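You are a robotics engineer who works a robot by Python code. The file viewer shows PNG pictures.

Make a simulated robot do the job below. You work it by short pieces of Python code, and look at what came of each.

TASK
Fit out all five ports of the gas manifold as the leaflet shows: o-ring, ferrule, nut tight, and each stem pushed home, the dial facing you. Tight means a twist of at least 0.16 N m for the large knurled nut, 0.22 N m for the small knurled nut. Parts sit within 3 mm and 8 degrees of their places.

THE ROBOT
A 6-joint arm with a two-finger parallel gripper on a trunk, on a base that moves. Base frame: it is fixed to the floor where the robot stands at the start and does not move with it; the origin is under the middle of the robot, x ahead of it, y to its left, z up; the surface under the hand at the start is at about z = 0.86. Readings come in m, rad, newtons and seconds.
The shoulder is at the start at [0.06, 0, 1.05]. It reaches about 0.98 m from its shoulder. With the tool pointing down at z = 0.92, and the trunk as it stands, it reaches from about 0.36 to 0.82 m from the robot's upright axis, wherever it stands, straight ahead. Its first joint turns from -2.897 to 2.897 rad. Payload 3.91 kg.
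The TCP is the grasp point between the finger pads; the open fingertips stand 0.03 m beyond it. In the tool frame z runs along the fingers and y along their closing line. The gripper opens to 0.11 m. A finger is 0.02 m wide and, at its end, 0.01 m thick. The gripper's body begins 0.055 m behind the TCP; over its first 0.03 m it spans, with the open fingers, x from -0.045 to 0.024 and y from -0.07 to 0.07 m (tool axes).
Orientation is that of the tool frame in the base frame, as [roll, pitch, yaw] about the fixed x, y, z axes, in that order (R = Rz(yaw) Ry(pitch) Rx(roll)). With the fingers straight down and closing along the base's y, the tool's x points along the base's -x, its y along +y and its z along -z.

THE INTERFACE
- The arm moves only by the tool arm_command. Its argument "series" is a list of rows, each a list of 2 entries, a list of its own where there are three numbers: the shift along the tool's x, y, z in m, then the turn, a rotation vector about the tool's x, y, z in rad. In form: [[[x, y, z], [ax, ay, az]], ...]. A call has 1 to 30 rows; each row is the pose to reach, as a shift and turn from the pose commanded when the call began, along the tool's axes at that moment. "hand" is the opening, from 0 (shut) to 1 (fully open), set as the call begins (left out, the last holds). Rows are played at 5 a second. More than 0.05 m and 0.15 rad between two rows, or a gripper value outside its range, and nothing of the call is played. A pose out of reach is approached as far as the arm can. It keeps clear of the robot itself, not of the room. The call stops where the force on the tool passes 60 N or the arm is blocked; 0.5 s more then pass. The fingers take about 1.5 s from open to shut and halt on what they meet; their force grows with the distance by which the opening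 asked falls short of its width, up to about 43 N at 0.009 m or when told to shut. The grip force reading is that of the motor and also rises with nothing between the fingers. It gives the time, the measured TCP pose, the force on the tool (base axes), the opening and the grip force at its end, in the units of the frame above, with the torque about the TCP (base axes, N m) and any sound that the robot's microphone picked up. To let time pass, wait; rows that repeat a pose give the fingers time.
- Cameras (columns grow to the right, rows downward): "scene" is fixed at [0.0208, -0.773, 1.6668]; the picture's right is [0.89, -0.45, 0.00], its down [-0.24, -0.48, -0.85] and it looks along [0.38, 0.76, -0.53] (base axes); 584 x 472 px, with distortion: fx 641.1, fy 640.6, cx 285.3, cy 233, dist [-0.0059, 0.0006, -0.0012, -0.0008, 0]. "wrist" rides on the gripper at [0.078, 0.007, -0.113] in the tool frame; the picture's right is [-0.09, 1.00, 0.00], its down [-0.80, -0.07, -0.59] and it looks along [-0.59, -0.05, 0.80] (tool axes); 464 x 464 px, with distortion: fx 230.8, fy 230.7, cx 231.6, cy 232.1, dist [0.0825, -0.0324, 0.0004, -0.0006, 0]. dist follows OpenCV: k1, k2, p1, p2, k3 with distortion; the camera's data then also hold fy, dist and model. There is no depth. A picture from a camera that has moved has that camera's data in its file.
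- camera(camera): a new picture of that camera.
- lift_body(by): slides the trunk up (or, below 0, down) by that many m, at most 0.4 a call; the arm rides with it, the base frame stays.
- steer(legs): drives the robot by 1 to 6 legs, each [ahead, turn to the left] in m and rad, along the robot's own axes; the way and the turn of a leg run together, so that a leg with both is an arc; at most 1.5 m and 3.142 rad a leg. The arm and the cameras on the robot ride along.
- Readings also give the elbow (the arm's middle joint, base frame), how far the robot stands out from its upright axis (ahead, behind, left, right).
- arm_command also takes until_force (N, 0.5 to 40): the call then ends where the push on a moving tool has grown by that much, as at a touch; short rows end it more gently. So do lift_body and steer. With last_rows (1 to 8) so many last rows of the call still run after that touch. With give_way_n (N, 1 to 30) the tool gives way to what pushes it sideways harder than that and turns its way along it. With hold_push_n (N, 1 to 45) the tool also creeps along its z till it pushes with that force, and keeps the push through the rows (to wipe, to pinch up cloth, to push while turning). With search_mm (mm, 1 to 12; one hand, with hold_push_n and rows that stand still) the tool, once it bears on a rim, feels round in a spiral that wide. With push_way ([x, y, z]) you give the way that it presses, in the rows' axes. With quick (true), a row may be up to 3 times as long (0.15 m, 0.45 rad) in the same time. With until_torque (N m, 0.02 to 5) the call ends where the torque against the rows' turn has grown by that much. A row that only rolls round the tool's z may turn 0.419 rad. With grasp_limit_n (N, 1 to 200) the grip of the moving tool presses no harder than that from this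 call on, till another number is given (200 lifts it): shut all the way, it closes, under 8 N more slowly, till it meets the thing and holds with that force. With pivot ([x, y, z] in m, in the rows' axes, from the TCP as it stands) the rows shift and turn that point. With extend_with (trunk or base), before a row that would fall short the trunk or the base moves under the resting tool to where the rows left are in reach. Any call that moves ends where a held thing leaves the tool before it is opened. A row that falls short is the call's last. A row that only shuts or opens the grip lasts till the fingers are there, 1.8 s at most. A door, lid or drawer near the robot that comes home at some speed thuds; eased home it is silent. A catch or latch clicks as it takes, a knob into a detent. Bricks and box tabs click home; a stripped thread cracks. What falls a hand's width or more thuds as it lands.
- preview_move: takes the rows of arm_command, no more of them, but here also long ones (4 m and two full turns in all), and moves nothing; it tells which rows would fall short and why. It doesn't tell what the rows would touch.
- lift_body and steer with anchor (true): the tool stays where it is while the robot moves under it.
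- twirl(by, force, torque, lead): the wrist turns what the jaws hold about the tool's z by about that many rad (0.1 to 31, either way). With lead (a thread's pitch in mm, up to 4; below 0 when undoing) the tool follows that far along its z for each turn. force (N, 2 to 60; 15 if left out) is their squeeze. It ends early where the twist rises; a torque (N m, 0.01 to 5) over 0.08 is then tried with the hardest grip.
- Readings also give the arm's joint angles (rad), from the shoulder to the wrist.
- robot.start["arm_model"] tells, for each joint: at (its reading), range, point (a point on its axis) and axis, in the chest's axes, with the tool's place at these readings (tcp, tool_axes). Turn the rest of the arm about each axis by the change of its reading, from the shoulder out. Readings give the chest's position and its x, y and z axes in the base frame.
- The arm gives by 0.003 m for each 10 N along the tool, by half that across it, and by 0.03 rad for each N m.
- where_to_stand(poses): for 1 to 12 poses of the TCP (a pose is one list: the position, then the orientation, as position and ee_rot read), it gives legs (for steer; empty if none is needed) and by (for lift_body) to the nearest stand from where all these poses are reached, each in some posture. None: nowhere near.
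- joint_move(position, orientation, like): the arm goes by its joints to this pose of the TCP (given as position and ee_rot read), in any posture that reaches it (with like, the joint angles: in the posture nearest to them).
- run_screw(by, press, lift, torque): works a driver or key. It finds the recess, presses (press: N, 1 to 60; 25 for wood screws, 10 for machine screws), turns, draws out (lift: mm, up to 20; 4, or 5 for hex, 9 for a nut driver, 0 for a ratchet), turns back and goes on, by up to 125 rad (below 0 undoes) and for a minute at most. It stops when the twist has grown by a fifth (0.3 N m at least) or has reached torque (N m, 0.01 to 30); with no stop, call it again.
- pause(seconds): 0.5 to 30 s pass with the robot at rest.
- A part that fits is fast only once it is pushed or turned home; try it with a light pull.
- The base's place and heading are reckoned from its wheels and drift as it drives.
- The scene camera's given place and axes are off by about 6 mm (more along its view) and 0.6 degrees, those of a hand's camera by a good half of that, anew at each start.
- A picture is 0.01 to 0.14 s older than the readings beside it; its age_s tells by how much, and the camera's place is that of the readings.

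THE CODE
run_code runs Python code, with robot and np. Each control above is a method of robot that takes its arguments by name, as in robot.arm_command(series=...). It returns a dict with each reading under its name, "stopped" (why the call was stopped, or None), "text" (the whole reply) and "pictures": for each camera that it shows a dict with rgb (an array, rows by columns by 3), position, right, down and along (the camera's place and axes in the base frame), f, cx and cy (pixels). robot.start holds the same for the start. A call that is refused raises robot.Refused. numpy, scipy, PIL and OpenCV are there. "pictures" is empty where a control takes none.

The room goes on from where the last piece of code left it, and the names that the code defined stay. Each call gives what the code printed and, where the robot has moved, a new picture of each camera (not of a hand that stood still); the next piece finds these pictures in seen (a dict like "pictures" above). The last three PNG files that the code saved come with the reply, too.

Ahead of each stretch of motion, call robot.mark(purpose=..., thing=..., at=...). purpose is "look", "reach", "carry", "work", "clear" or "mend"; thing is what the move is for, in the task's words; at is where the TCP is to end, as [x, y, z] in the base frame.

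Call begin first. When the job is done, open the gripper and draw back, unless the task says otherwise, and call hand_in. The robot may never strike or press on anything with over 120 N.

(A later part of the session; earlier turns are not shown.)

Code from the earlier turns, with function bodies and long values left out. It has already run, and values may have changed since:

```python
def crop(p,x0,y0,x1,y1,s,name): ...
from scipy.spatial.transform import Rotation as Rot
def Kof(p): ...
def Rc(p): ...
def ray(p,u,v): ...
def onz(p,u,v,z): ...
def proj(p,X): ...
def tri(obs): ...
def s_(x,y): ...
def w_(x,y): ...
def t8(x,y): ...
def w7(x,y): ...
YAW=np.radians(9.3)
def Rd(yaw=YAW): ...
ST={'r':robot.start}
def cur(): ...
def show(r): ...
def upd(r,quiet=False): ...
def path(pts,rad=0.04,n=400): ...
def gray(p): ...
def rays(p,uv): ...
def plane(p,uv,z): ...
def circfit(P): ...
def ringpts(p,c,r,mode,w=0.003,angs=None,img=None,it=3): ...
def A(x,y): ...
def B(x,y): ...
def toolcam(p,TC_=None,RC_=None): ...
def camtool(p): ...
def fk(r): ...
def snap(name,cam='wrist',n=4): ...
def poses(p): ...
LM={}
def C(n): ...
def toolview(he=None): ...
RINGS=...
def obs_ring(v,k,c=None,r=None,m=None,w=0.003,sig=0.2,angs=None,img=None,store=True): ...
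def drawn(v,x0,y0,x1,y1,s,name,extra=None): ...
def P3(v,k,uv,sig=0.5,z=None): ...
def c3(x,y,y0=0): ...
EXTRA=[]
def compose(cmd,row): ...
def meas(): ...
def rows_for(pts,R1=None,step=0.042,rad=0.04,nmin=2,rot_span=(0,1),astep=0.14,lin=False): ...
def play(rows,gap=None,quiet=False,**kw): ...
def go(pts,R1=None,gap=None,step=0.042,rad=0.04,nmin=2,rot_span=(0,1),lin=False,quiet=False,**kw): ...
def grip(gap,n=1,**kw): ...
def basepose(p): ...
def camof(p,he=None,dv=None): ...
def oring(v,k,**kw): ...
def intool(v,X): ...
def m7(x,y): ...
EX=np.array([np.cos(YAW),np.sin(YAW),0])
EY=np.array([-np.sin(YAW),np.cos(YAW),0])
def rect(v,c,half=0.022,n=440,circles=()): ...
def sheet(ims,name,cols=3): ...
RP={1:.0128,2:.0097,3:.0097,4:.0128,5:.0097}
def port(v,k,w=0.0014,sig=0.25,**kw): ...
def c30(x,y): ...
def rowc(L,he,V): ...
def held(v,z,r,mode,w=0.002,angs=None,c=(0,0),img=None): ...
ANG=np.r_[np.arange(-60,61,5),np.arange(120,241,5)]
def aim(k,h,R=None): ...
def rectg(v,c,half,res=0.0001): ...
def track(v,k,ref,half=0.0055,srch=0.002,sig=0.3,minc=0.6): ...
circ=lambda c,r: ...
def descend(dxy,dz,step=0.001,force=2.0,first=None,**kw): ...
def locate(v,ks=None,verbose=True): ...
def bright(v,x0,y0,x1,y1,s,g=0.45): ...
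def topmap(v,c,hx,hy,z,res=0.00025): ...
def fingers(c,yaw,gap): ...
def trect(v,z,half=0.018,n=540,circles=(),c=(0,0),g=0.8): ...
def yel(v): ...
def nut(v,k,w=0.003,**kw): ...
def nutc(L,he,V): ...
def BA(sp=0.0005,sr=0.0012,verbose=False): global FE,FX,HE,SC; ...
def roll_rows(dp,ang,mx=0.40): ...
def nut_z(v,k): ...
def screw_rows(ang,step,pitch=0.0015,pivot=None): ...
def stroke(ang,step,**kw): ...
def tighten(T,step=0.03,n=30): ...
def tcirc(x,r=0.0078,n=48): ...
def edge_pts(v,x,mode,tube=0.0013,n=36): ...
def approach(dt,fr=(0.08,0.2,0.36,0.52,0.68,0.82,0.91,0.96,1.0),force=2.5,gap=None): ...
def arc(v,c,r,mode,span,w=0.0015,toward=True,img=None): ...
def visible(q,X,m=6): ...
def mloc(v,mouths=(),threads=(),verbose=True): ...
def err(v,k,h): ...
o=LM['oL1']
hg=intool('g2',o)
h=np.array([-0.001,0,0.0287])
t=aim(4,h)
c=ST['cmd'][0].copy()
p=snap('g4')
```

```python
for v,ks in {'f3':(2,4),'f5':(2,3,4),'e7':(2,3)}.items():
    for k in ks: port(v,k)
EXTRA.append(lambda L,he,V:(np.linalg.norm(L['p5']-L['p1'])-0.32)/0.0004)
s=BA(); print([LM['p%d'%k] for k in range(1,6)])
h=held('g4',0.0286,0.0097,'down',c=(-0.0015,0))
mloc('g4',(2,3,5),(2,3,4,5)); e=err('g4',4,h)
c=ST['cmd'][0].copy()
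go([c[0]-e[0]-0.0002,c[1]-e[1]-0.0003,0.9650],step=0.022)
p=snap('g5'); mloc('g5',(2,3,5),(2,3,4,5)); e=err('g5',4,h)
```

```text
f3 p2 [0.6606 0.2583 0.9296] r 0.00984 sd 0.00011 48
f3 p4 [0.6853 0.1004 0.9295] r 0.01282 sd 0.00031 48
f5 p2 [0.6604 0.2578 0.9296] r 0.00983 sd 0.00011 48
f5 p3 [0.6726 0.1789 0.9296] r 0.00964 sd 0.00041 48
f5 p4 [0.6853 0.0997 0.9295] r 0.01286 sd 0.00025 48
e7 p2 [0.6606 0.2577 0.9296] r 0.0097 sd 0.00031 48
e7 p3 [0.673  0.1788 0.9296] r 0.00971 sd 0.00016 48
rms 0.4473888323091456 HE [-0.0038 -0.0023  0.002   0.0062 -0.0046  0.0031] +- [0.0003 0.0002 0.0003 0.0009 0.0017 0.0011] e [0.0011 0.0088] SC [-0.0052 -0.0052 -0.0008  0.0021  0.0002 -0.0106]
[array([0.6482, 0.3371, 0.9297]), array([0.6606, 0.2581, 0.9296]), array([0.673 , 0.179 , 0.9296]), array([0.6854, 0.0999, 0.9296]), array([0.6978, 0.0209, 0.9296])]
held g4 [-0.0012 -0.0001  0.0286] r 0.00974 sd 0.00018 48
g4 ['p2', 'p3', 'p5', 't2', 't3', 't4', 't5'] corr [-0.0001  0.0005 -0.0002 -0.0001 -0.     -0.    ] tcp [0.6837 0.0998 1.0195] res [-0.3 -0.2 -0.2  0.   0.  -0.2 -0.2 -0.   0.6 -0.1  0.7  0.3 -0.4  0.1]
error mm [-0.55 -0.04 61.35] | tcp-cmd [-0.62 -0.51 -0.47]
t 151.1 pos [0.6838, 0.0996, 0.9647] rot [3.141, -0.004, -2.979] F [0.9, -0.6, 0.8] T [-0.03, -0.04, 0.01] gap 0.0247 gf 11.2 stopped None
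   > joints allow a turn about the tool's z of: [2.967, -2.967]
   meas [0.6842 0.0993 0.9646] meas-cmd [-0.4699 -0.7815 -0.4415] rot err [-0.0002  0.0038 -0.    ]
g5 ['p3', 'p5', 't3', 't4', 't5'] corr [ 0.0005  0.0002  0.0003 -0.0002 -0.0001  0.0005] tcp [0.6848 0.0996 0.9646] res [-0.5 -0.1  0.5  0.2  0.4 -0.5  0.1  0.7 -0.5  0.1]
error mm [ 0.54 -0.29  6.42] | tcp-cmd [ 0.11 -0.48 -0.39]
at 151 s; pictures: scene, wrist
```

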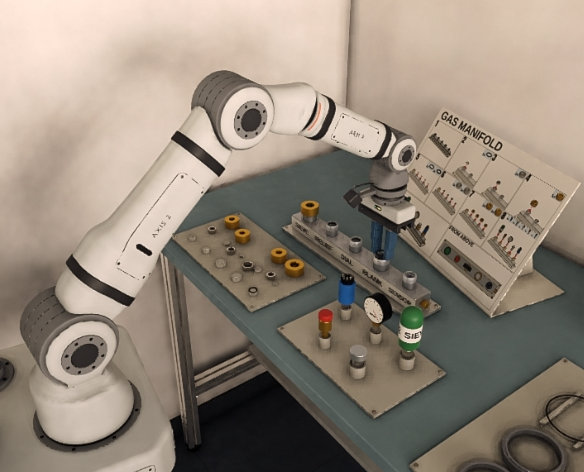

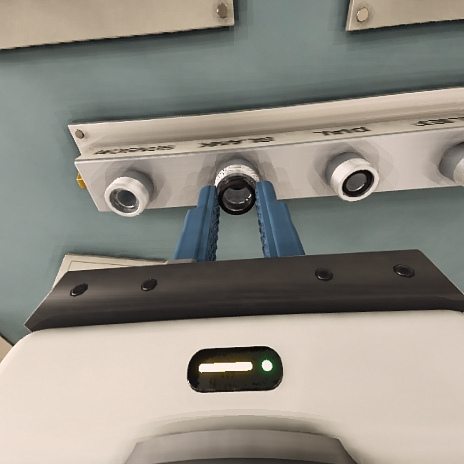

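```python
def drop_oring(k,h,v,dxy,mouths,threads,gap,thing):
    descend(dxy,0.009,first=[0.0015,0.003])
    snap(v); mloc(v,mouths,threads); e=err(v,k,h)
    if np.hypot(*e[:2])<0.00075 and e[2]<0.0026:
        robot.mark(purpose='clear',thing=thing,at=list(map(float,ST['cmd'][0])))
        grip(gap); snap(v+'r')
        sheet([bright(w,207,165,267,225,9,0.5) for w in(v,v+'r')],'w.png',2)
    else: print('NOT released'); sheet([bright(v,207,165,267,225,12,0.5)],'w.png',1)
drop_oring(4,h,'g6',[-0.0005,0.0],(3,5),(3,4,5),0.034,'large o-ring')
```

```text
t 152.8 pos [0.6849, 0.0998, 0.9608] rot [3.141, -0.002, -2.979] F [0.0, 0.3, 0.9] T [-0.01, 0.02, -0.01] gap 0.0247 gf 10.9 stopped stopped in row 6: the force on the tool changed by as much as was asked; the commanded pose now lies on the row's line, as far along as the tool got
   > joints allow a turn about the tool's z of: [2.967, -2.967]
   > stopped in row 6: the force on the tool changed by as much as was asked; the commanded pose now lies on the row's line, as far along as the tool got
   meas [0.6846 0.0994 0.9605] meas-cmd [0. 0. 0.] rot err [ 0.0001  0.0017 -0.    ]
g6 ['p3', 'p5', 't3', 't4', 't5'] corr [ 0.0001  0.0003 -0.0002 -0.0003 -0.0001  0.0005] tcp [0.6841 0.0994 0.96  ] res [-0.4 -0.4  0.5  0.2  0.1 -0.3  0.3  0.6 -0.4 -0. ]
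error mm [-0.16 -0.47  1.85] | tcp-cmd [-0.13 -0.67 -0.43]
t 153.4 pos [0.6852, 0.0999, 0.9605] rot [3.141, -0.002, -2.979] F [-0.1, -0.2, -0.1] T [-0.02, -0.01, -0.02] gap 0.0335 gf 0.1 stopped None
   > mean force: [-0.29, 0.01, 0.54]
   > joints allow a turn about the tool's z of: [2.967, -2.967]
   meas [0.6848 0.0994 0.9603] meas-cmd [ 0.5668 -0.6577 -0.1842] rot err [ 0.0001  0.0018 -0.    ]
at 153 s; pictures: scene, wrist, w.png
```

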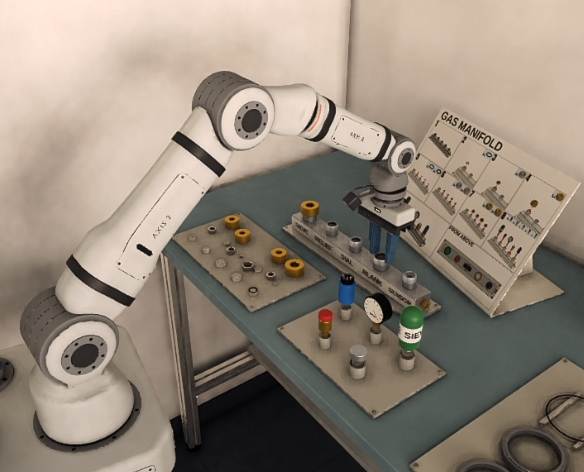

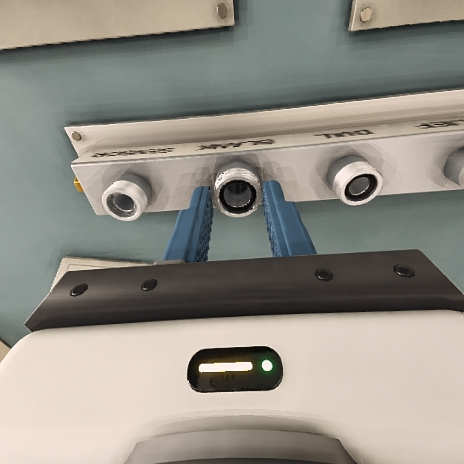

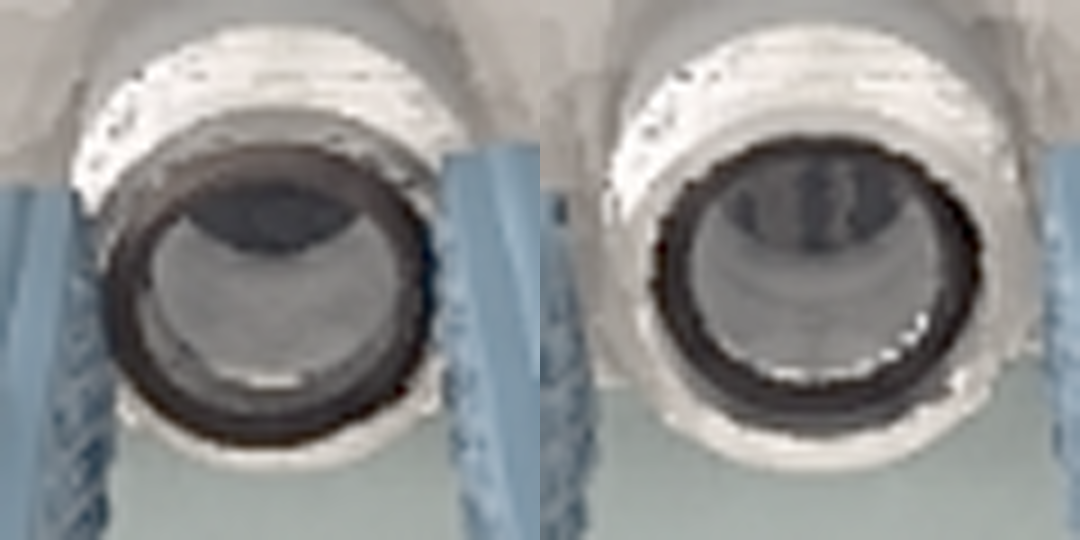

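```python
ST['cmd']=(ST['cmd'][0]+[0.0,-0.0004,-0.0005],Rot.from_rotvec([0.0,0.002,0.0]).as_matrix()@ST['cmd'][1])
o=LM['oS1']
robot.mark(purpose='reach',thing='small o-ring',at=[float(o[0]),float(o[1]),0.9034])
c=ST['cmd'][0].copy()
go([c+[0,0,0.035],[o[0],o[1],0.98],[o[0],o[1],0.914]],Rd(),gap=0.028,rad=0.05)
p=snap('h1');poses(p)
def trayloc(v):
    oring(v,'oS1'); track(v,'parts screw FR','g2'); obs_ring(v,'fL1',w=0.002); obs_ring(v,'fS2',w=0.002); locate(v)
trayloc('h1')
hg=intool('h1',o); print(hg,C('h1')['tt']-ST['cmd'][0])
drawn('h1',100,60,464,260,4,'w.png')
```

```text
t 156.0 pos [0.4336, 0.1841, 0.914] rot [3.141, -0.004, -2.979] F [-0.2, -0.2, 0.0] T [0.01, 0.03, 0.01] gap 0.0272 gf 0.0 stopped None
   > joints allow a turn about the tool's z of: [2.618, -3.316]
   meas [0.4333 0.1831 0.914 ] meas-cmd [ 0.7774 -0.9721 -0.0401] rot err [-0.0007  0.0036 -0.    ]
cam [0.4325 0.1841 0.9139] [0.0009 0.0026 0.001 ]
read [0.4336 0.1841 0.914 ] [-0.0001  0.004   0.0003]
fk [0.4331 0.1822 0.9139] [-0.0014  0.0031 -0.0003]
h1 oS1 [0.4329 0.1842 0.8753] r 0.0095 sd 0.00021 48
h1 parts screw FR shift mm 0.1 0.1 ncc 0.87 
h1 fL1 [0.4606 0.2721 0.8754] r 0.01135 sd 0.00023 48
h1 fS2 [0.4513 0.3443 0.8759] r 0.00815 sd 0.00028 48
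h1 corr [-0.     -0.0002 -0.0006  0.0001  0.0002  0.0009] tcp [0.433  0.1829 0.9134] res [ 0.7  0.2  0.1  1.1 -1.9 -1.8  1.   0.5]
[0.0001 0.0012 0.0381] [ 0.0005 -0.0012 -0.0006]
at 156 s; pictures: scene, wrist, w.png
```

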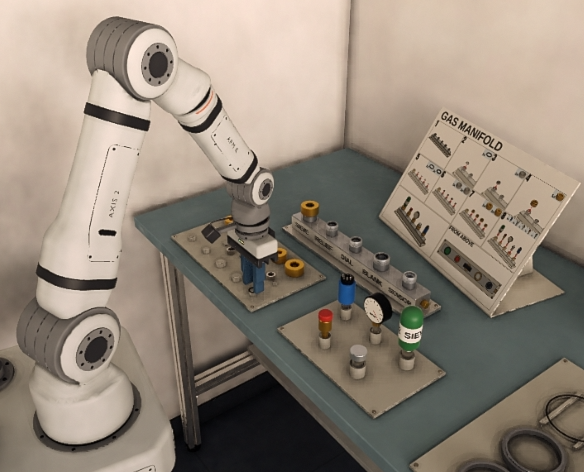

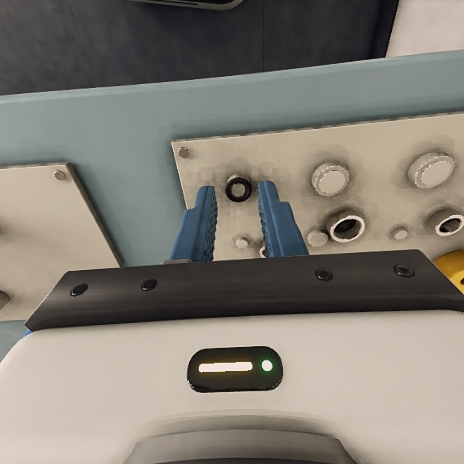

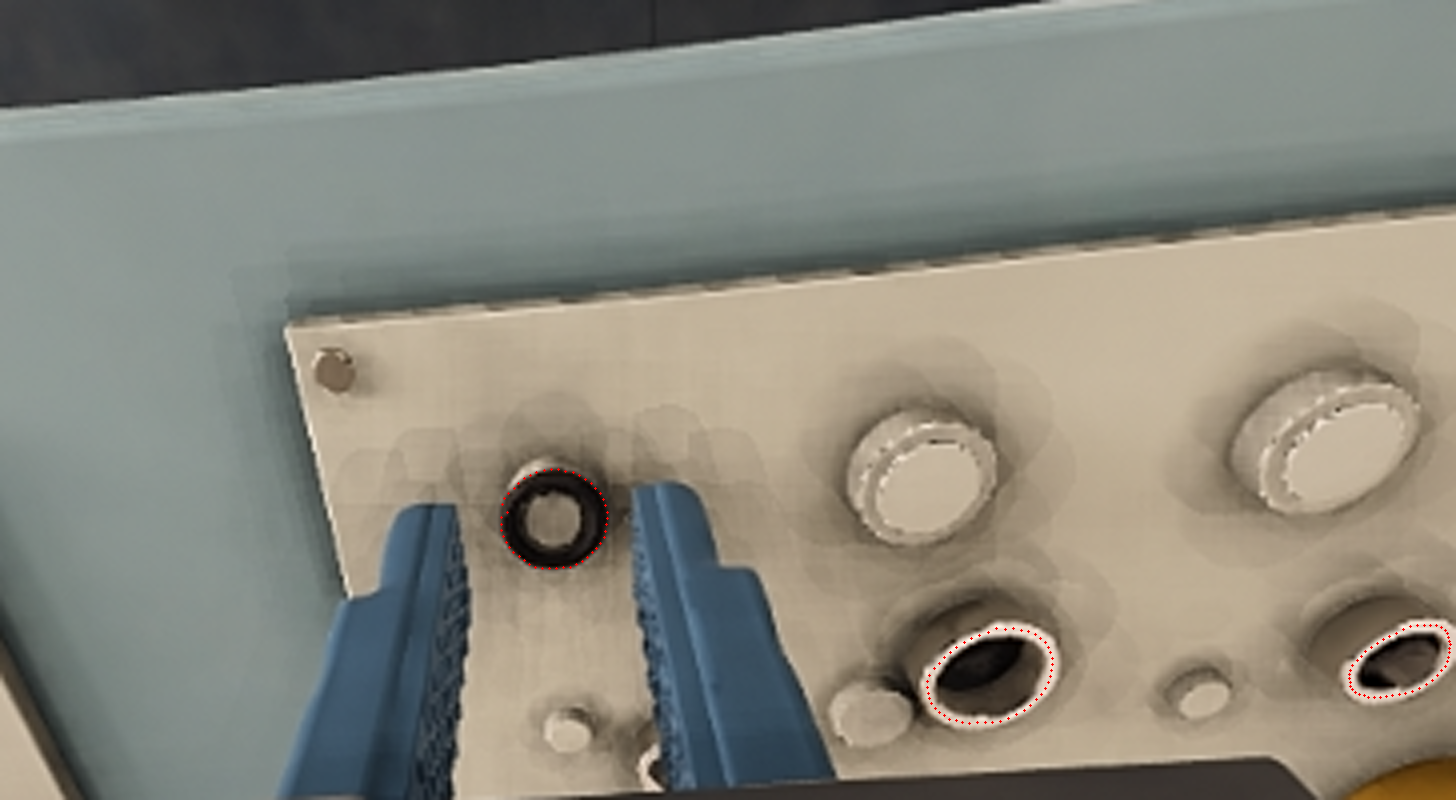

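```python
c=ST['cmd'][0].copy()
go(c+[-0.0002,0.0006,-0.0101],step=0.005)
p=snap('h2'); trayloc('h2')
hg=intool('h2',o); print(hg,C('h2')['tt']-ST['cmd'][0])
if 0.0274<hg[2]<0.0291:
    r=grip(0.0153); p=snap('h3'); trayloc('h3'); hg=intool('h3',o); print(hg)
    h=held('h3',hg[2],0.0094,'up',w=0.0015,angs=ANG); crop(p,190,150,290,240,8,'w2.png')
    if r['finger_gap']>0.017 and r['gripper_force']>6:
        h[1]=0; t=aim(5,h)
        robot.mark(purpose='carry',thing='small o-ring',at=[float(t[0]),float(t[1]),0.9595])
        c=ST['cmd'][0].copy()
        go([c+[0,0,0.10],[t[0],t[1],1.012],[t[0],t[1],0.9655]],Rd(),rad=0.05)
        p=snap('h4'); mloc('h4',(3,4),(3,4,5)); e=err('h4',5,h)
        sheet([trect('h4',h[2],half=0.014,circles=(0.0065,0.0091),c=h[:2],n=500,g=0.5)],'w.png',1)
```

```text
t 157.1 pos [0.4327, 0.1859, 0.9043] rot [3.141, -0.002, -2.979] F [-0.5, 0.1, -0.6] T [-0.03, 0.01, -0.02] gap 0.0272 gf 0.1 stopped None
   > joints allow a turn about the tool's z of: [2.618, -3.316]
   meas [0.433  0.1851 0.9045] meas-cmd [0.5937 0.3845 0.5579] rot err [0.0001 0.0024 0.0001]
h2 oS1 [0.4331 0.1846 0.8753] r 0.00957 sd 0.0001 48
h2 parts screw FR shift mm 0.5 0.4 ncc 0.89 
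h2 fL1 [0.4608 0.2724 0.8754] r 0.01132 sd 0.0002 48
h2 fS2 [0.4514 0.3445 0.8759] r 0.0081 sd 0.00023 32
h2 corr [-0.0003 -0.0006 -0.0005  0.0003  0.0003  0.0007] tcp [0.4328 0.1844 0.9043] res [ 0.6  0.3  0.1  0.6 -2.2 -1.6  1.2  0.5]
[ 0.0002 -0.0003  0.029 ] [ 0.0004 -0.0003  0.0004]
t 157.9 pos [0.4329, 0.1859, 0.9041] rot [3.141, -0.002, -2.979] F [-0.1, -0.6, -0.5] T [-0.03, -0.02, 0.0] gap 0.0184 gf 11.8 stopped None
   > mean force: [0.01, -0.16, -0.21]
   > joints allow a turn about the tool's z of: [2.618, -3.316]
   meas [0.4331 0.1851 0.9043] meas-cmd [0.6937 0.3772 0.4487] rot err [0.0001 0.0024 0.0001]
h3 oS1 [0.4336 0.1851 0.8753] r 0.00971 sd 0.00028 48
h3 parts screw FR shift mm 0.4 0.3 ncc 0.88 
h3 fL1 [0.4608 0.2726 0.8754] r 0.01136 sd 0.00022 48
h3 fS2 [0.4516 0.3448 0.8759] r 0.00809 sd 0.00031 32
h3 corr [-0.0003 -0.0008 -0.0007  0.0009  0.0001  0.0007] tcp [0.4329 0.1842 0.9039] res [-0.9 -1.6  1.3  1.8 -2.  -1.1  1.3  0.6]
[ 0.0002 -0.0001  0.0286]
held h3 [-0.0001 -0.0001  0.0286] r 0.00965 sd 0.00013 50
t 161.2 pos [0.6993, 0.02, 0.9653] rot [3.141, -0.004, -2.979] F [0.3, 0.1, -0.3] T [0.0, 0.0, -0.02] gap 0.0184 gf 11.6 stopped None
   > joints allow a turn about the tool's z of: [3.142, -2.793]
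   meas [0.6991 0.02   0.9652] meas-cmd [ 1.3911 -0.8148 -0.3134] rot err [-0.      0.0037  0.    ]
h4 ['p4', 't4', 't5'] corr [ 0.0002 -0.0004  0.     -0.0001 -0.0001  0.0001] tcp [0.6989 0.0202 0.9654] res [-0.6 -0.6  0.5  0.3 -0.2  0.3]
error mm [ 1.09 -0.6   7.15] | tcp-cmd [ 1.19 -0.61 -0.12]
at 161 s; pictures: scene, wrist, w2.png, w.png
```

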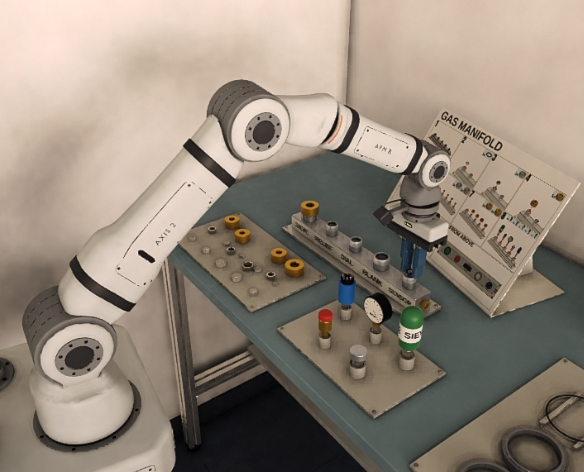

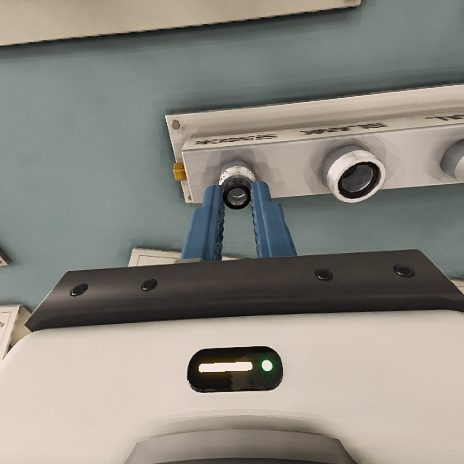

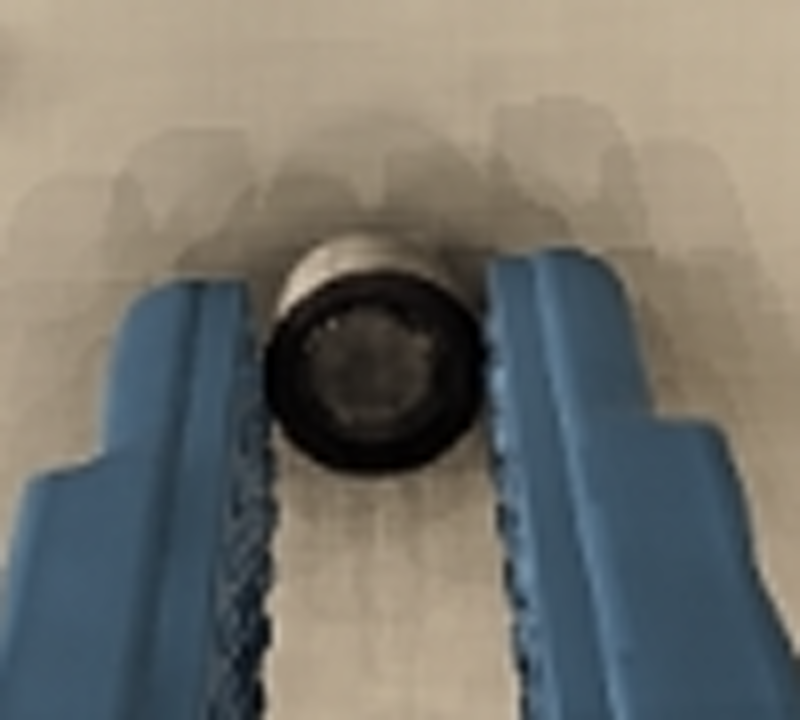

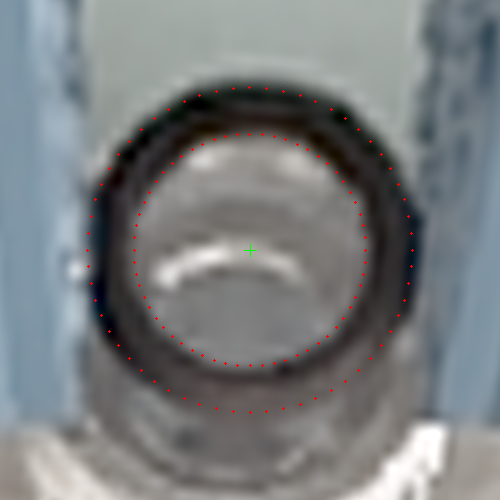

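```python
drop_oring(5,h,'h5',[-0.0008,0.0004],(3,4),(3,4,5),0.028,'small o-ring')
```

```text
t 163.2 pos [0.6966, 0.0212, 0.9601] rot [3.141, -0.002, -2.979] F [-0.6, -1.3, 2.0] T [0.02, 0.01, -0.02] gap 0.0184 gf 11.6 stopped stopped in row 7: the force on the tool changed by as much as was asked; the commanded pose now lies on the row's line, as far along as the tool got
   > joints allow a turn about the tool's z of: [3.142, -2.793]
   > stopped in row 7: the force on the tool changed by as much as was asked; the commanded pose now lies on the row's line, as far along as the tool got
   meas [0.6972 0.0212 0.9604] meas-cmd [0. 0. 0.] rot err [ 0.0002  0.0018 -0.    ]
h5 ['p4', 't4', 't5'] corr [ 0.0005  0.     -0.0002 -0.0001 -0.0001  0.0001] tcp [0.6976 0.0213 0.9601] res [-0.9 -0.1  0.4 -0.1  0.4  0.4]
error mm [-0.15  0.45  1.84] | tcp-cmd [ 0.7   0.04 -0.33]
t 163.7 pos [0.6968, 0.0213, 0.9596] rot [3.141, -0.004, -2.979] F [0.1, 0.5, -0.2] T [-0.04, -0.01, -0.02] gap 0.0286 gf 0.0 stopped None
   > mean force: [-0.07, -0.13, 0.82]
   > joints allow a turn about the tool's z of: [3.142, -2.793]
   meas [0.6973 0.0213 0.9594] meas-cmd [ 0.3558  0.0158 -0.9573] rot err [-0.      0.0038 -0.    ]
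at 164 s; pictures: scene, wrist, w.png
```

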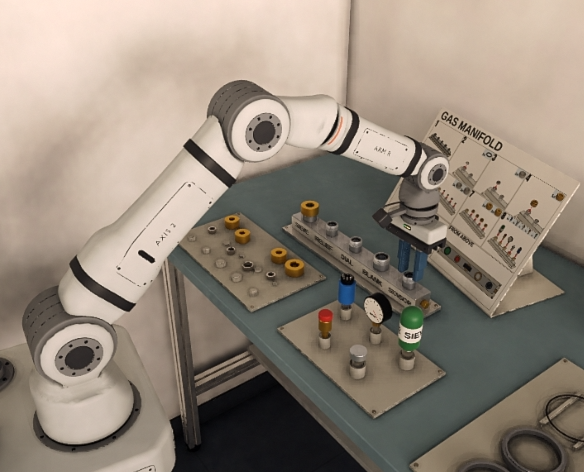

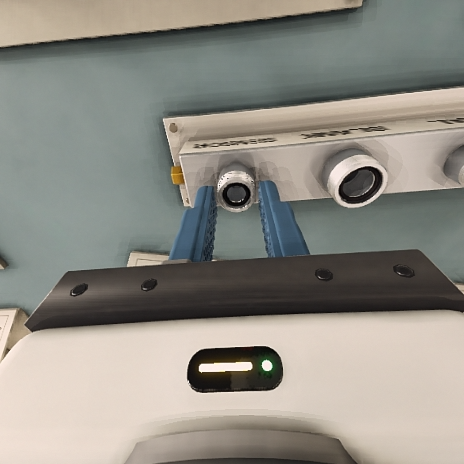

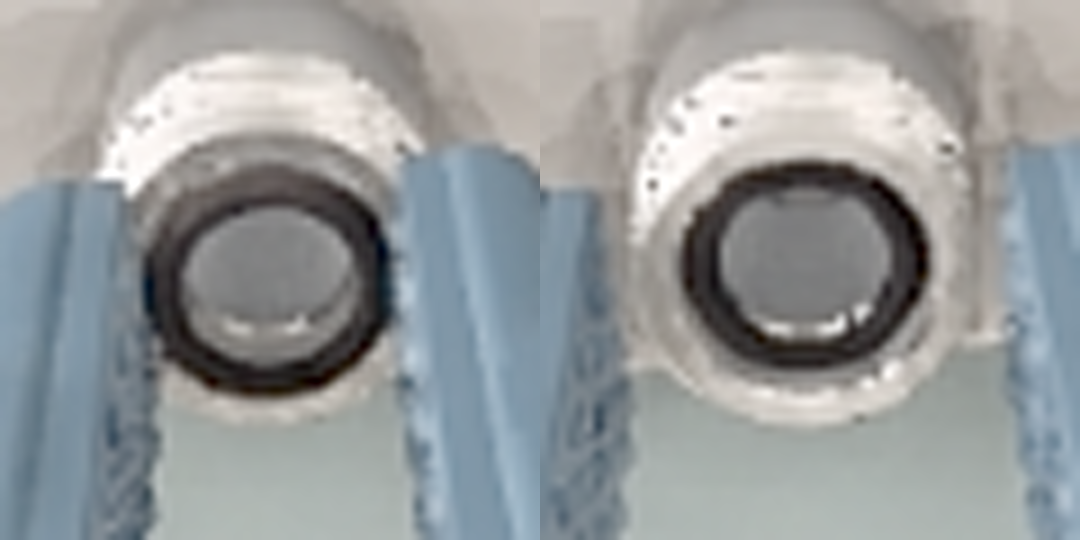

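```python
ST['cmd']=(ST['cmd'][0]+[0.0004,0.0,-0.0005],Rot.from_rotvec([0.0,0.0015,0.0]).as_matrix()@ST['cmd'][1])
def reach_ferrule(k,dyaw,gap,v,lift=0.04):
    o=LM[k]
    robot.mark(purpose='reach',thing=('large' if 'L' in k else 'small')+' ferrule',at=[float(o[0]),float(o[1]),0.9])
    c=ST['cmd'][0].copy()
    go([c+[0,0,lift],[o[0],o[1],0.985],[o[0],o[1],0.916]],Rd(YAW+np.radians(dyaw)),gap=gap,rad=0.05,rot_span=(0.08,0.85))
    snap(v); print('in tool',intool(v,o))
    r=RINGS[k][1]
    sheet([rect(v,o,0.04,640,circles=(r-0.0013,r+0.0012)),rect(v,o,0.016,640,circles=(r-0.0013,r+0.0012))],'w.png',2)
reach_ferrule('fS1',32,0.027,'i1')
```

```text
t 166.6 pos [0.4872, 0.2182, 0.9148] rot [-3.14, 0.003, -2.423] F [0.5, 0.2, -0.1] T [0.0, 0.01, 0.01] gap 0.0271 gf 0.0 stopped None
   > joints allow a turn about the tool's z of: [3.142, -2.618]
   meas [0.488  0.2172 0.9156] meas-cmd [-0.3377  0.7064 -0.3786] rot err [ 0.0016 -0.0024 -0.0038]
in tool [ 0.0001 -0.0008  0.0396]
at 167 s; pictures: scene, wrist, w.png
```

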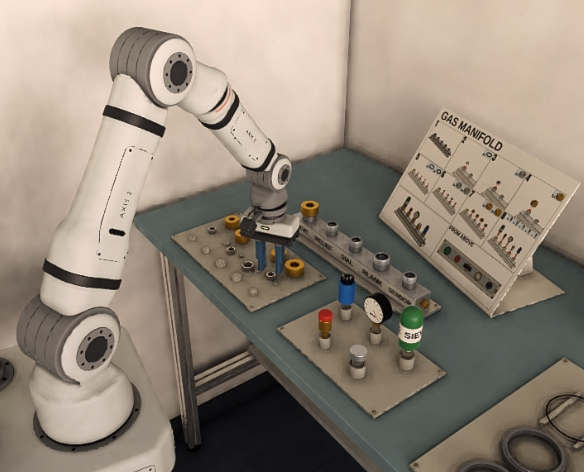

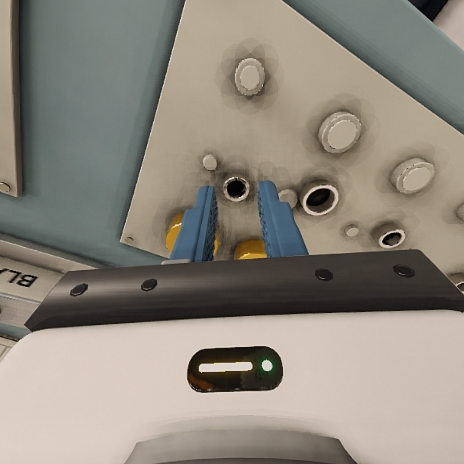

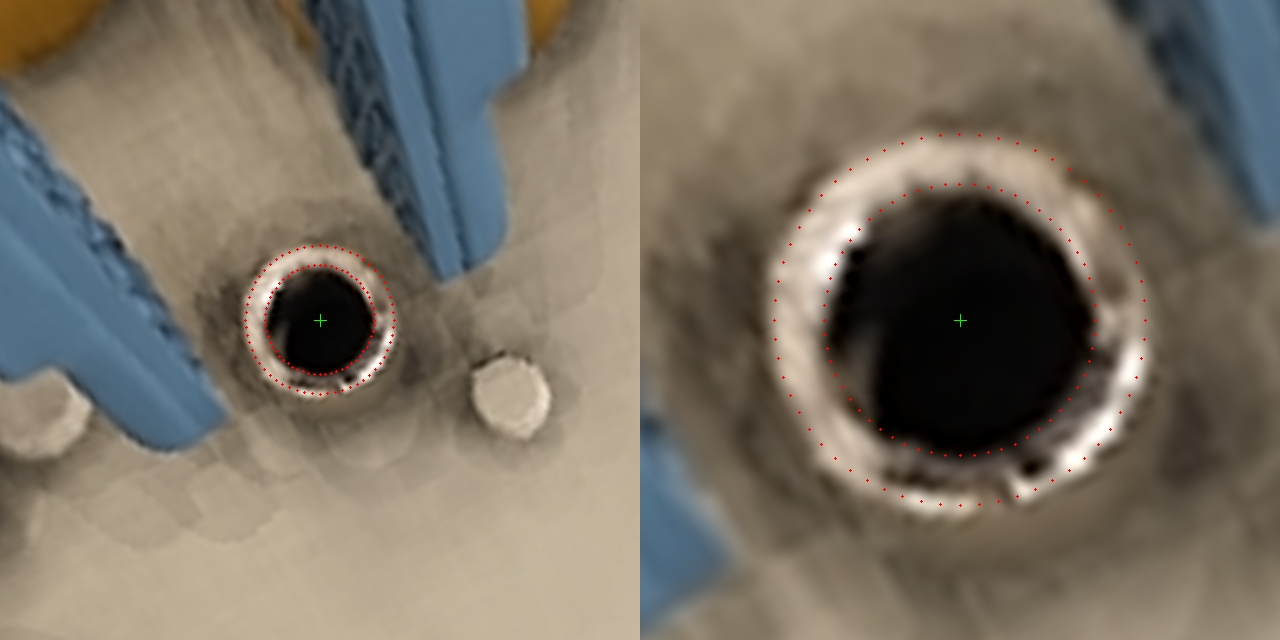

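```python
def grab_ferrule(k,v0,v,dxy=(0,0)):
    big='L' in k; q=C(v0); e=LM[k]-q['tt']; c=ST['cmd'][0].copy()
    go([c[0]+0.6*e[0]+dxy[0],c[1]+0.6*e[1]+dxy[1],c[2]+0.9-q['tt'][2]],step=0.007)
    snap(v+'o')
    r=grip(0.021 if big else 0.0148); snap(v)
    z=(C(v)['tt'][2]+C(v+'o')['tt'][2])/2; R=r['finger_gap']/2
    hf=held(v,z-0.8759,R+0.0002,'down',w=0.0018,angs=np.r_[np.arange(-25,26,4),np.arange(140,221,4)])
    print('tcp z',z)
    sheet([trect(v,hf[2],circles=(R,),c=(hf[0],0))],'w2.png',1)
    return np.array([hf[0],0,z-0.8659])
hf=grab_ferrule('fS1','i1','i2'); print(hf)
```

```text
t 167.8 pos [0.488, 0.2165, 0.9015] rot [-3.14, 0.003, -2.423] F [0.2, -0.2, -0.1] T [-0.04, 0.0, 0.0] gap 0.0271 gf 0.0 stopped None
   > joints allow a turn about the tool's z of: [3.142, -2.618]
   meas [0.4881 0.2159 0.9014] meas-cmd [-0.5015 -0.2489  0.7443] rot err [ 0.0013 -0.002  -0.0033]
t 168.7 pos [0.4885, 0.2152, 0.9002] rot [-3.14, 0.003, -2.423] F [-0.3, 0.4, -0.3] T [0.0, -0.02, 0.01] gap 0.0178 gf 13.0 stopped None
   > mean force: [0.34, -0.27, -0.02]
   > joints allow a turn about the tool's z of: [3.142, -2.618]
   meas [0.4887 0.2155 0.9008] meas-cmd [ 0.0674 -0.7162  0.1302] rot err [ 0.0016 -0.0025 -0.0033]
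held i2 [-0.0006  0.0001  0.025 ] r 0.00971 sd 0.00033 34
tcp z 0.9008823029668109
[-0.0006  0.      0.035 ]
at 169 s; pictures: scene, wrist, w2.png
```

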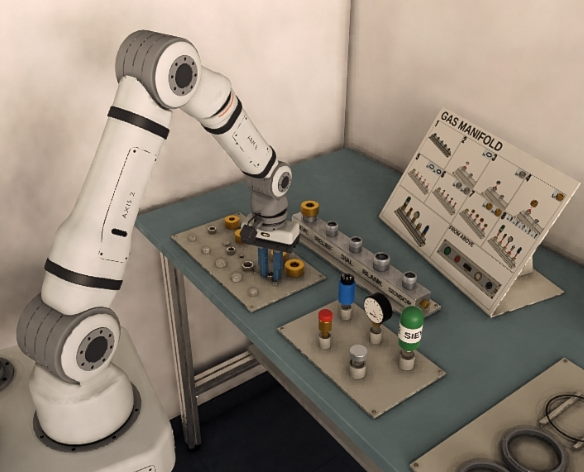

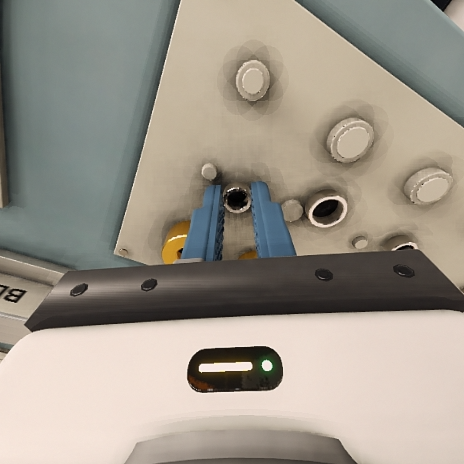

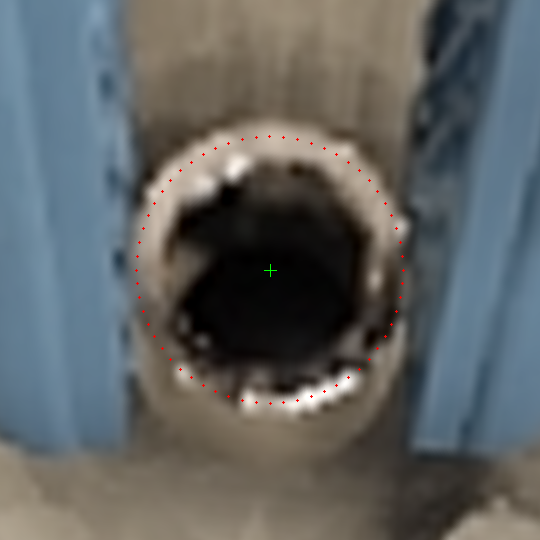

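```python
def carry_ferrule(k,hf,v,mouths,threads,thing,off=(0,0)):
    t=aim(k,hf)+[off[0],off[1],0]
    robot.mark(purpose='carry',thing=thing,at=[float(t[0]),float(t[1]),float(t[2]-0.001)])
    c=ST['cmd'][0].copy()
    go([c+[0,0,0.10],[t[0],t[1],1.012],[t[0],t[1],t[2]+0.0055]],Rd(),rad=0.05,rot_span=(0.12,0.85))
    snap(v); mloc(v,mouths,threads); e=err(v,k,hf)
    R=0.01235 if RP[k]>0.01 else 0.0092
    sheet([trect(v,hf[2]-0.01,circles=(R,),c=(hf[0],0)),trect(v,hf[2]-0.0003,circles=(R,R-0.0025),c=(hf[0],0))],'w2.png',2)
    return e
hf[0]=-0.0008
e=carry_ferrule(5,hf,'i3',(3,4),(3,4,5),'small ferrule')
```

```text
t 171.8 pos [0.6964, 0.021, 0.971] rot [-3.141, 0.005, -2.975] F [-0.4, -0.6, -0.1] T [0.02, 0.0, -0.01] gap 0.0178 gf 13.2 stopped None
   > joints allow a turn about the tool's z of: [3.142, -2.793]
   meas [0.6966 0.0206 0.9707] meas-cmd [-0.4211 -0.0915  0.6105] rot err [ 0.0011 -0.0038  0.0025]
i3 ['p4', 't4', 't5'] corr [ 0.0005 -0.     -0.0003 -0.     -0.0001 -0.0001] tcp [0.697  0.0208 0.9705] res [-0.9 -0.1  0.4  0.1  0.4  0.1]
error mm [0.07 0.13 5.89] | tcp-cmd [-0.07  0.08  0.39]
at 172 s; pictures: scene, wrist, w2.png
```

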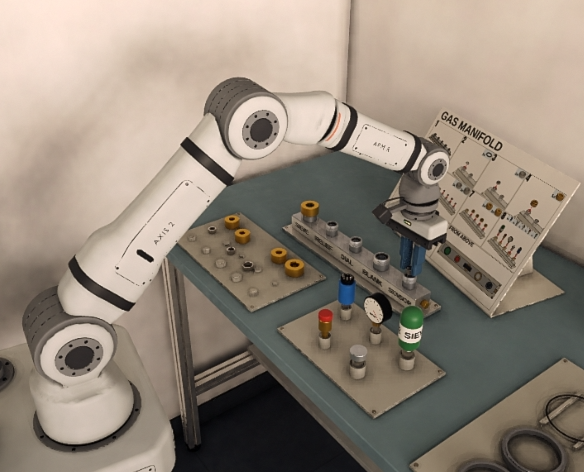

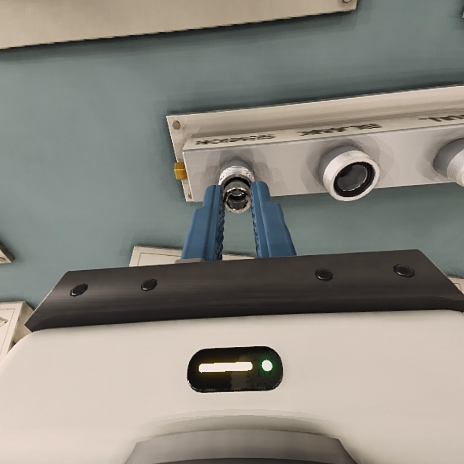

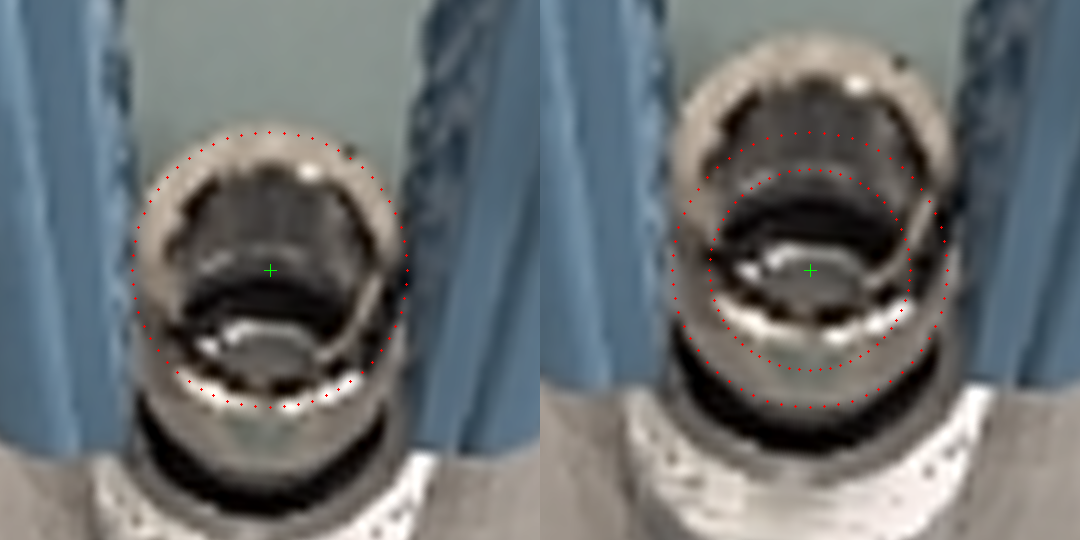

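```python
def set_ferrule(k,hf,v,dxy,mouths,threads,gap,thing):
    descend(dxy,0.012,first=[0.002,0.004],force=2.5)
    snap(v); mloc(v,mouths,threads); e=err(v,k,hf)
    R=0.01235 if RP[k]>0.01 else 0.0092
    if np.hypot(*e[:2])<0.0009 and e[2]<-0.0003:
        robot.mark(purpose='clear',thing=thing,at=list(map(float,ST['cmd'][0])))
        grip(gap); snap(v+'r'); mloc(v+'r',mouths,threads,False)
        sheet([rect(w,LM['p%d'%k]+[0,0,0.0088],0.022,540,circles=(R,R-0.0025)) for w in(v,v+'r')],'w.png',2)
    else: print('NOT released'); sheet([bright(v,207,160,267,225,12,0.6)],'w.png',1)
set_ferrule(5,hf,'i4',[0,0],(3,4),(3,4,5),0.030,'small ferrule')
```

```text
t 173.9 pos [0.6956, 0.022, 0.9623] rot [-3.141, 0.005, -2.975] F [-0.5, -0.7, 1.3] T [-0.02, 0.04, 0.0] gap 0.0178 gf 12.4 stopped stopped in row 8: the force on the tool changed by as much as was asked; the commanded pose now lies on the row's line, as far along as the tool got
   > joints allow a turn about the tool's z of: [3.142, -2.793]
   > stopped in row 8: the force on the tool changed by as much as was asked; the commanded pose now lies on the row's line, as far along as the tool got
   meas [0.6961 0.0211 0.9625] meas-cmd [0. 0. 0.] rot err [ 0.0011 -0.0033  0.0025]
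i4 ['p4', 't4', 't5'] corr [ 0.001   0.0003  0.0001  0.     -0.0002 -0.0002] tcp [0.6969 0.0211 0.9628] res [-0.3 -0.3 -0.1  0.5  0.5  0.2]
error mm [-0.    0.39 -1.72] | tcp-cmd [-0.1   0.34  0.3 ]
t 174.5 pos [0.6958, 0.0221, 0.9619] rot [-3.141, 0.004, -2.975] F [-0.5, -0.3, -0.9] T [-0.03, -0.02, -0.01] gap 0.0299 gf 0.0 stopped None
   > mean force: [-0.05, 0.0, 0.69]
   > joints allow a turn about the tool's z of: [3.142, -2.793]
   meas [0.6966 0.0212 0.9626] meas-cmd [-0.4614  0.4641  0.1048] rot err [ 0.001  -0.0037  0.0025]
at 175 s; pictures: scene, wrist, w.png
```

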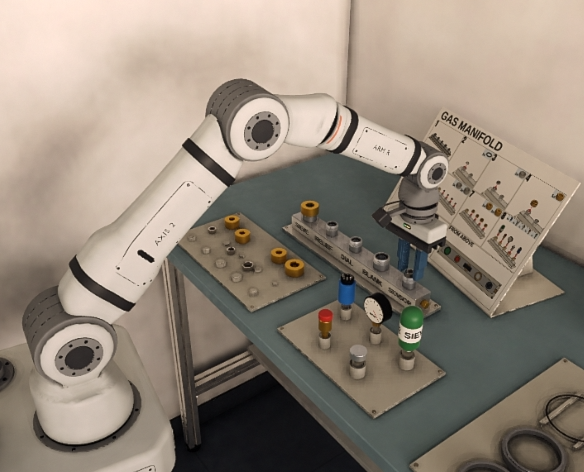

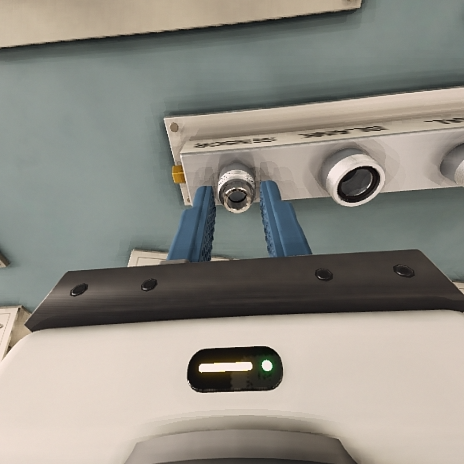

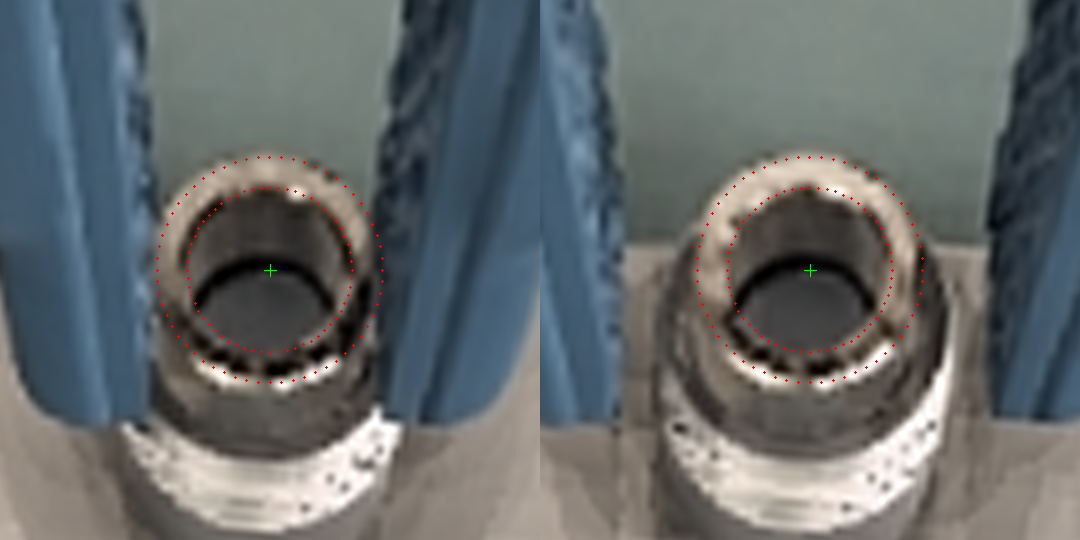

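```python
ST['cmd']=(ST['cmd'][0]+[-0.0001,0.0002,0.0],ST['cmd'][1])
LM['fL1']=np.array([0.4606,0.2718,0.8757])
reach_ferrule('fL1',-47,0.033,'j1')
```

```text
t 177.8 pos [0.4603, 0.2724, 0.9162] rot [-3.139, -0.002, 2.485] F [-0.5, 0.0, -1.4] T [0.0, -0.02, -0.01] gap 0.033 gf 0.1 stopped None
   > joints allow a turn about the tool's z of: [1.745, -4.189]
   meas [0.4607 0.2715 0.9162] meas-cmd [ 0.1335 -0.2968  0.1969] rot err [-0.      0.0027  0.001 ]
in tool [ 0.0004 -0.0002  0.0406]
at 178 s; pictures: scene, wrist, w.png
```

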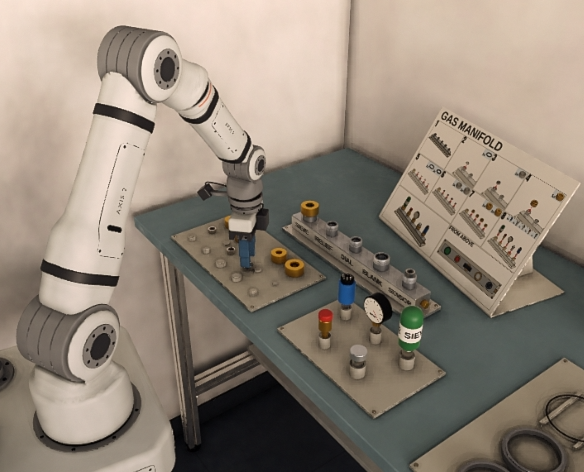

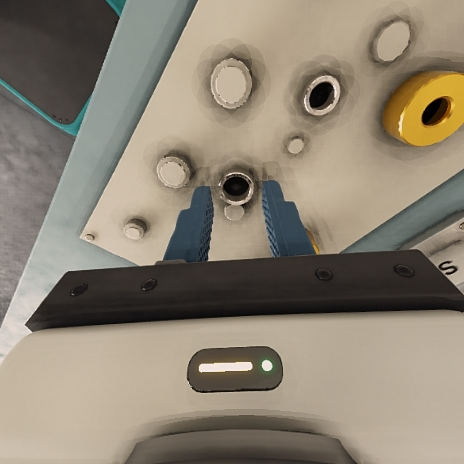

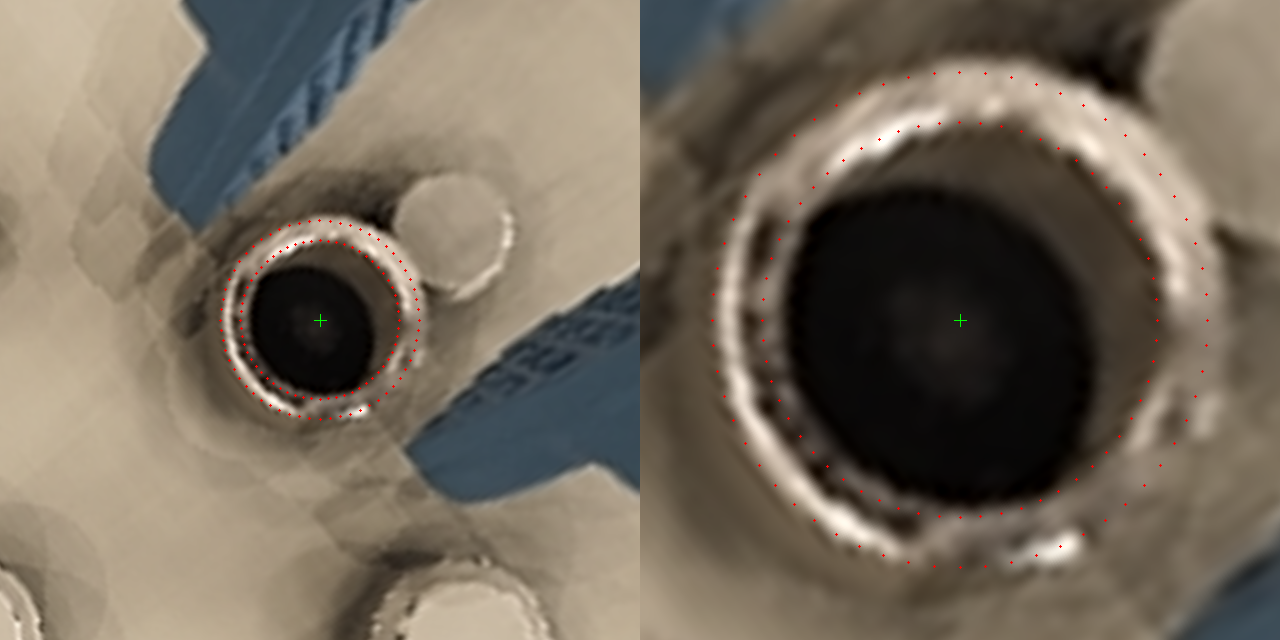

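```python
LM['fL1']=LM['fL1']+0.0003*EX-0.0005*EY
hf=grab_ferrule('fL1','j1','j2'); print(hf)
import shutil; shutil.copy('w2.png','m.png')
if ST['r']['gripper_force']>8 and ST['r']['finger_gap']>0.023:
    e=carry_ferrule(4,hf,'j3',(2,3),(2,3,4,5),'large ferrule')
```

```text
t 179.2 pos [0.4608, 0.2713, 0.8983] rot [-3.139, -0.003, 2.485] F [0.0, 0.0, 0.4] T [-0.01, -0.03, -0.02] gap 0.033 gf 0.2 stopped None
   > joints allow a turn about the tool's z of: [1.745, -4.189]
   meas [0.4609 0.2709 0.8985] meas-cmd [ 0.3244 -0.7013 -1.1922] rot err [-0.0006  0.0044  0.002 ]
t 179.7 pos [0.4609, 0.2713, 0.8981] rot [-3.139, -0.003, 2.485] F [-0.4, -0.1, -0.2] T [0.02, -0.04, 0.0] gap 0.0238 gf 13.5 stopped None
   > mean force: [0.19, 0.03, -0.41]
   > joints allow a turn about the tool's z of: [1.745, -4.189]
   meas [0.4613 0.2711 0.8987] meas-cmd [ 0.7282 -0.518  -0.9908] rot err [0.     0.0035 0.002 ]
held j2 [0.0005 0.0001 0.0229] r 0.01272 sd 0.0001 34
tcp z 0.8988048283049657
[0.0005 0.     0.0329]
t 182.7 pos [0.6865, 0.0994, 0.9688] rot [3.141, 0.002, -2.98] F [-0.6, -0.4, 0.0] T [0.03, 0.03, 0.02] gap 0.024 gf 12.9 stopped None
   > joints allow a turn about the tool's z of: [2.967, -2.967]
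   meas [0.6865 0.0987 0.9691] meas-cmd [ 0.5953 -1.3195  1.0781] rot err [ 0.0006 -0.0017 -0.0015]
j3 ['p3', 't3', 't4', 't5'] corr [-0.0003  0.0004 -0.0003 -0.0002 -0.      0.0007] tcp [0.686  0.0991 0.9688] res [-0.6 -0.5  0.4 -0.5  0.2  0.5  0.2  0.2]
error mm [ 0.17 -0.88  6.31] | tcp-cmd [ 0.12 -0.91  0.81]
at 183 s; pictures: scene, wrist, m.png, w2.png
```

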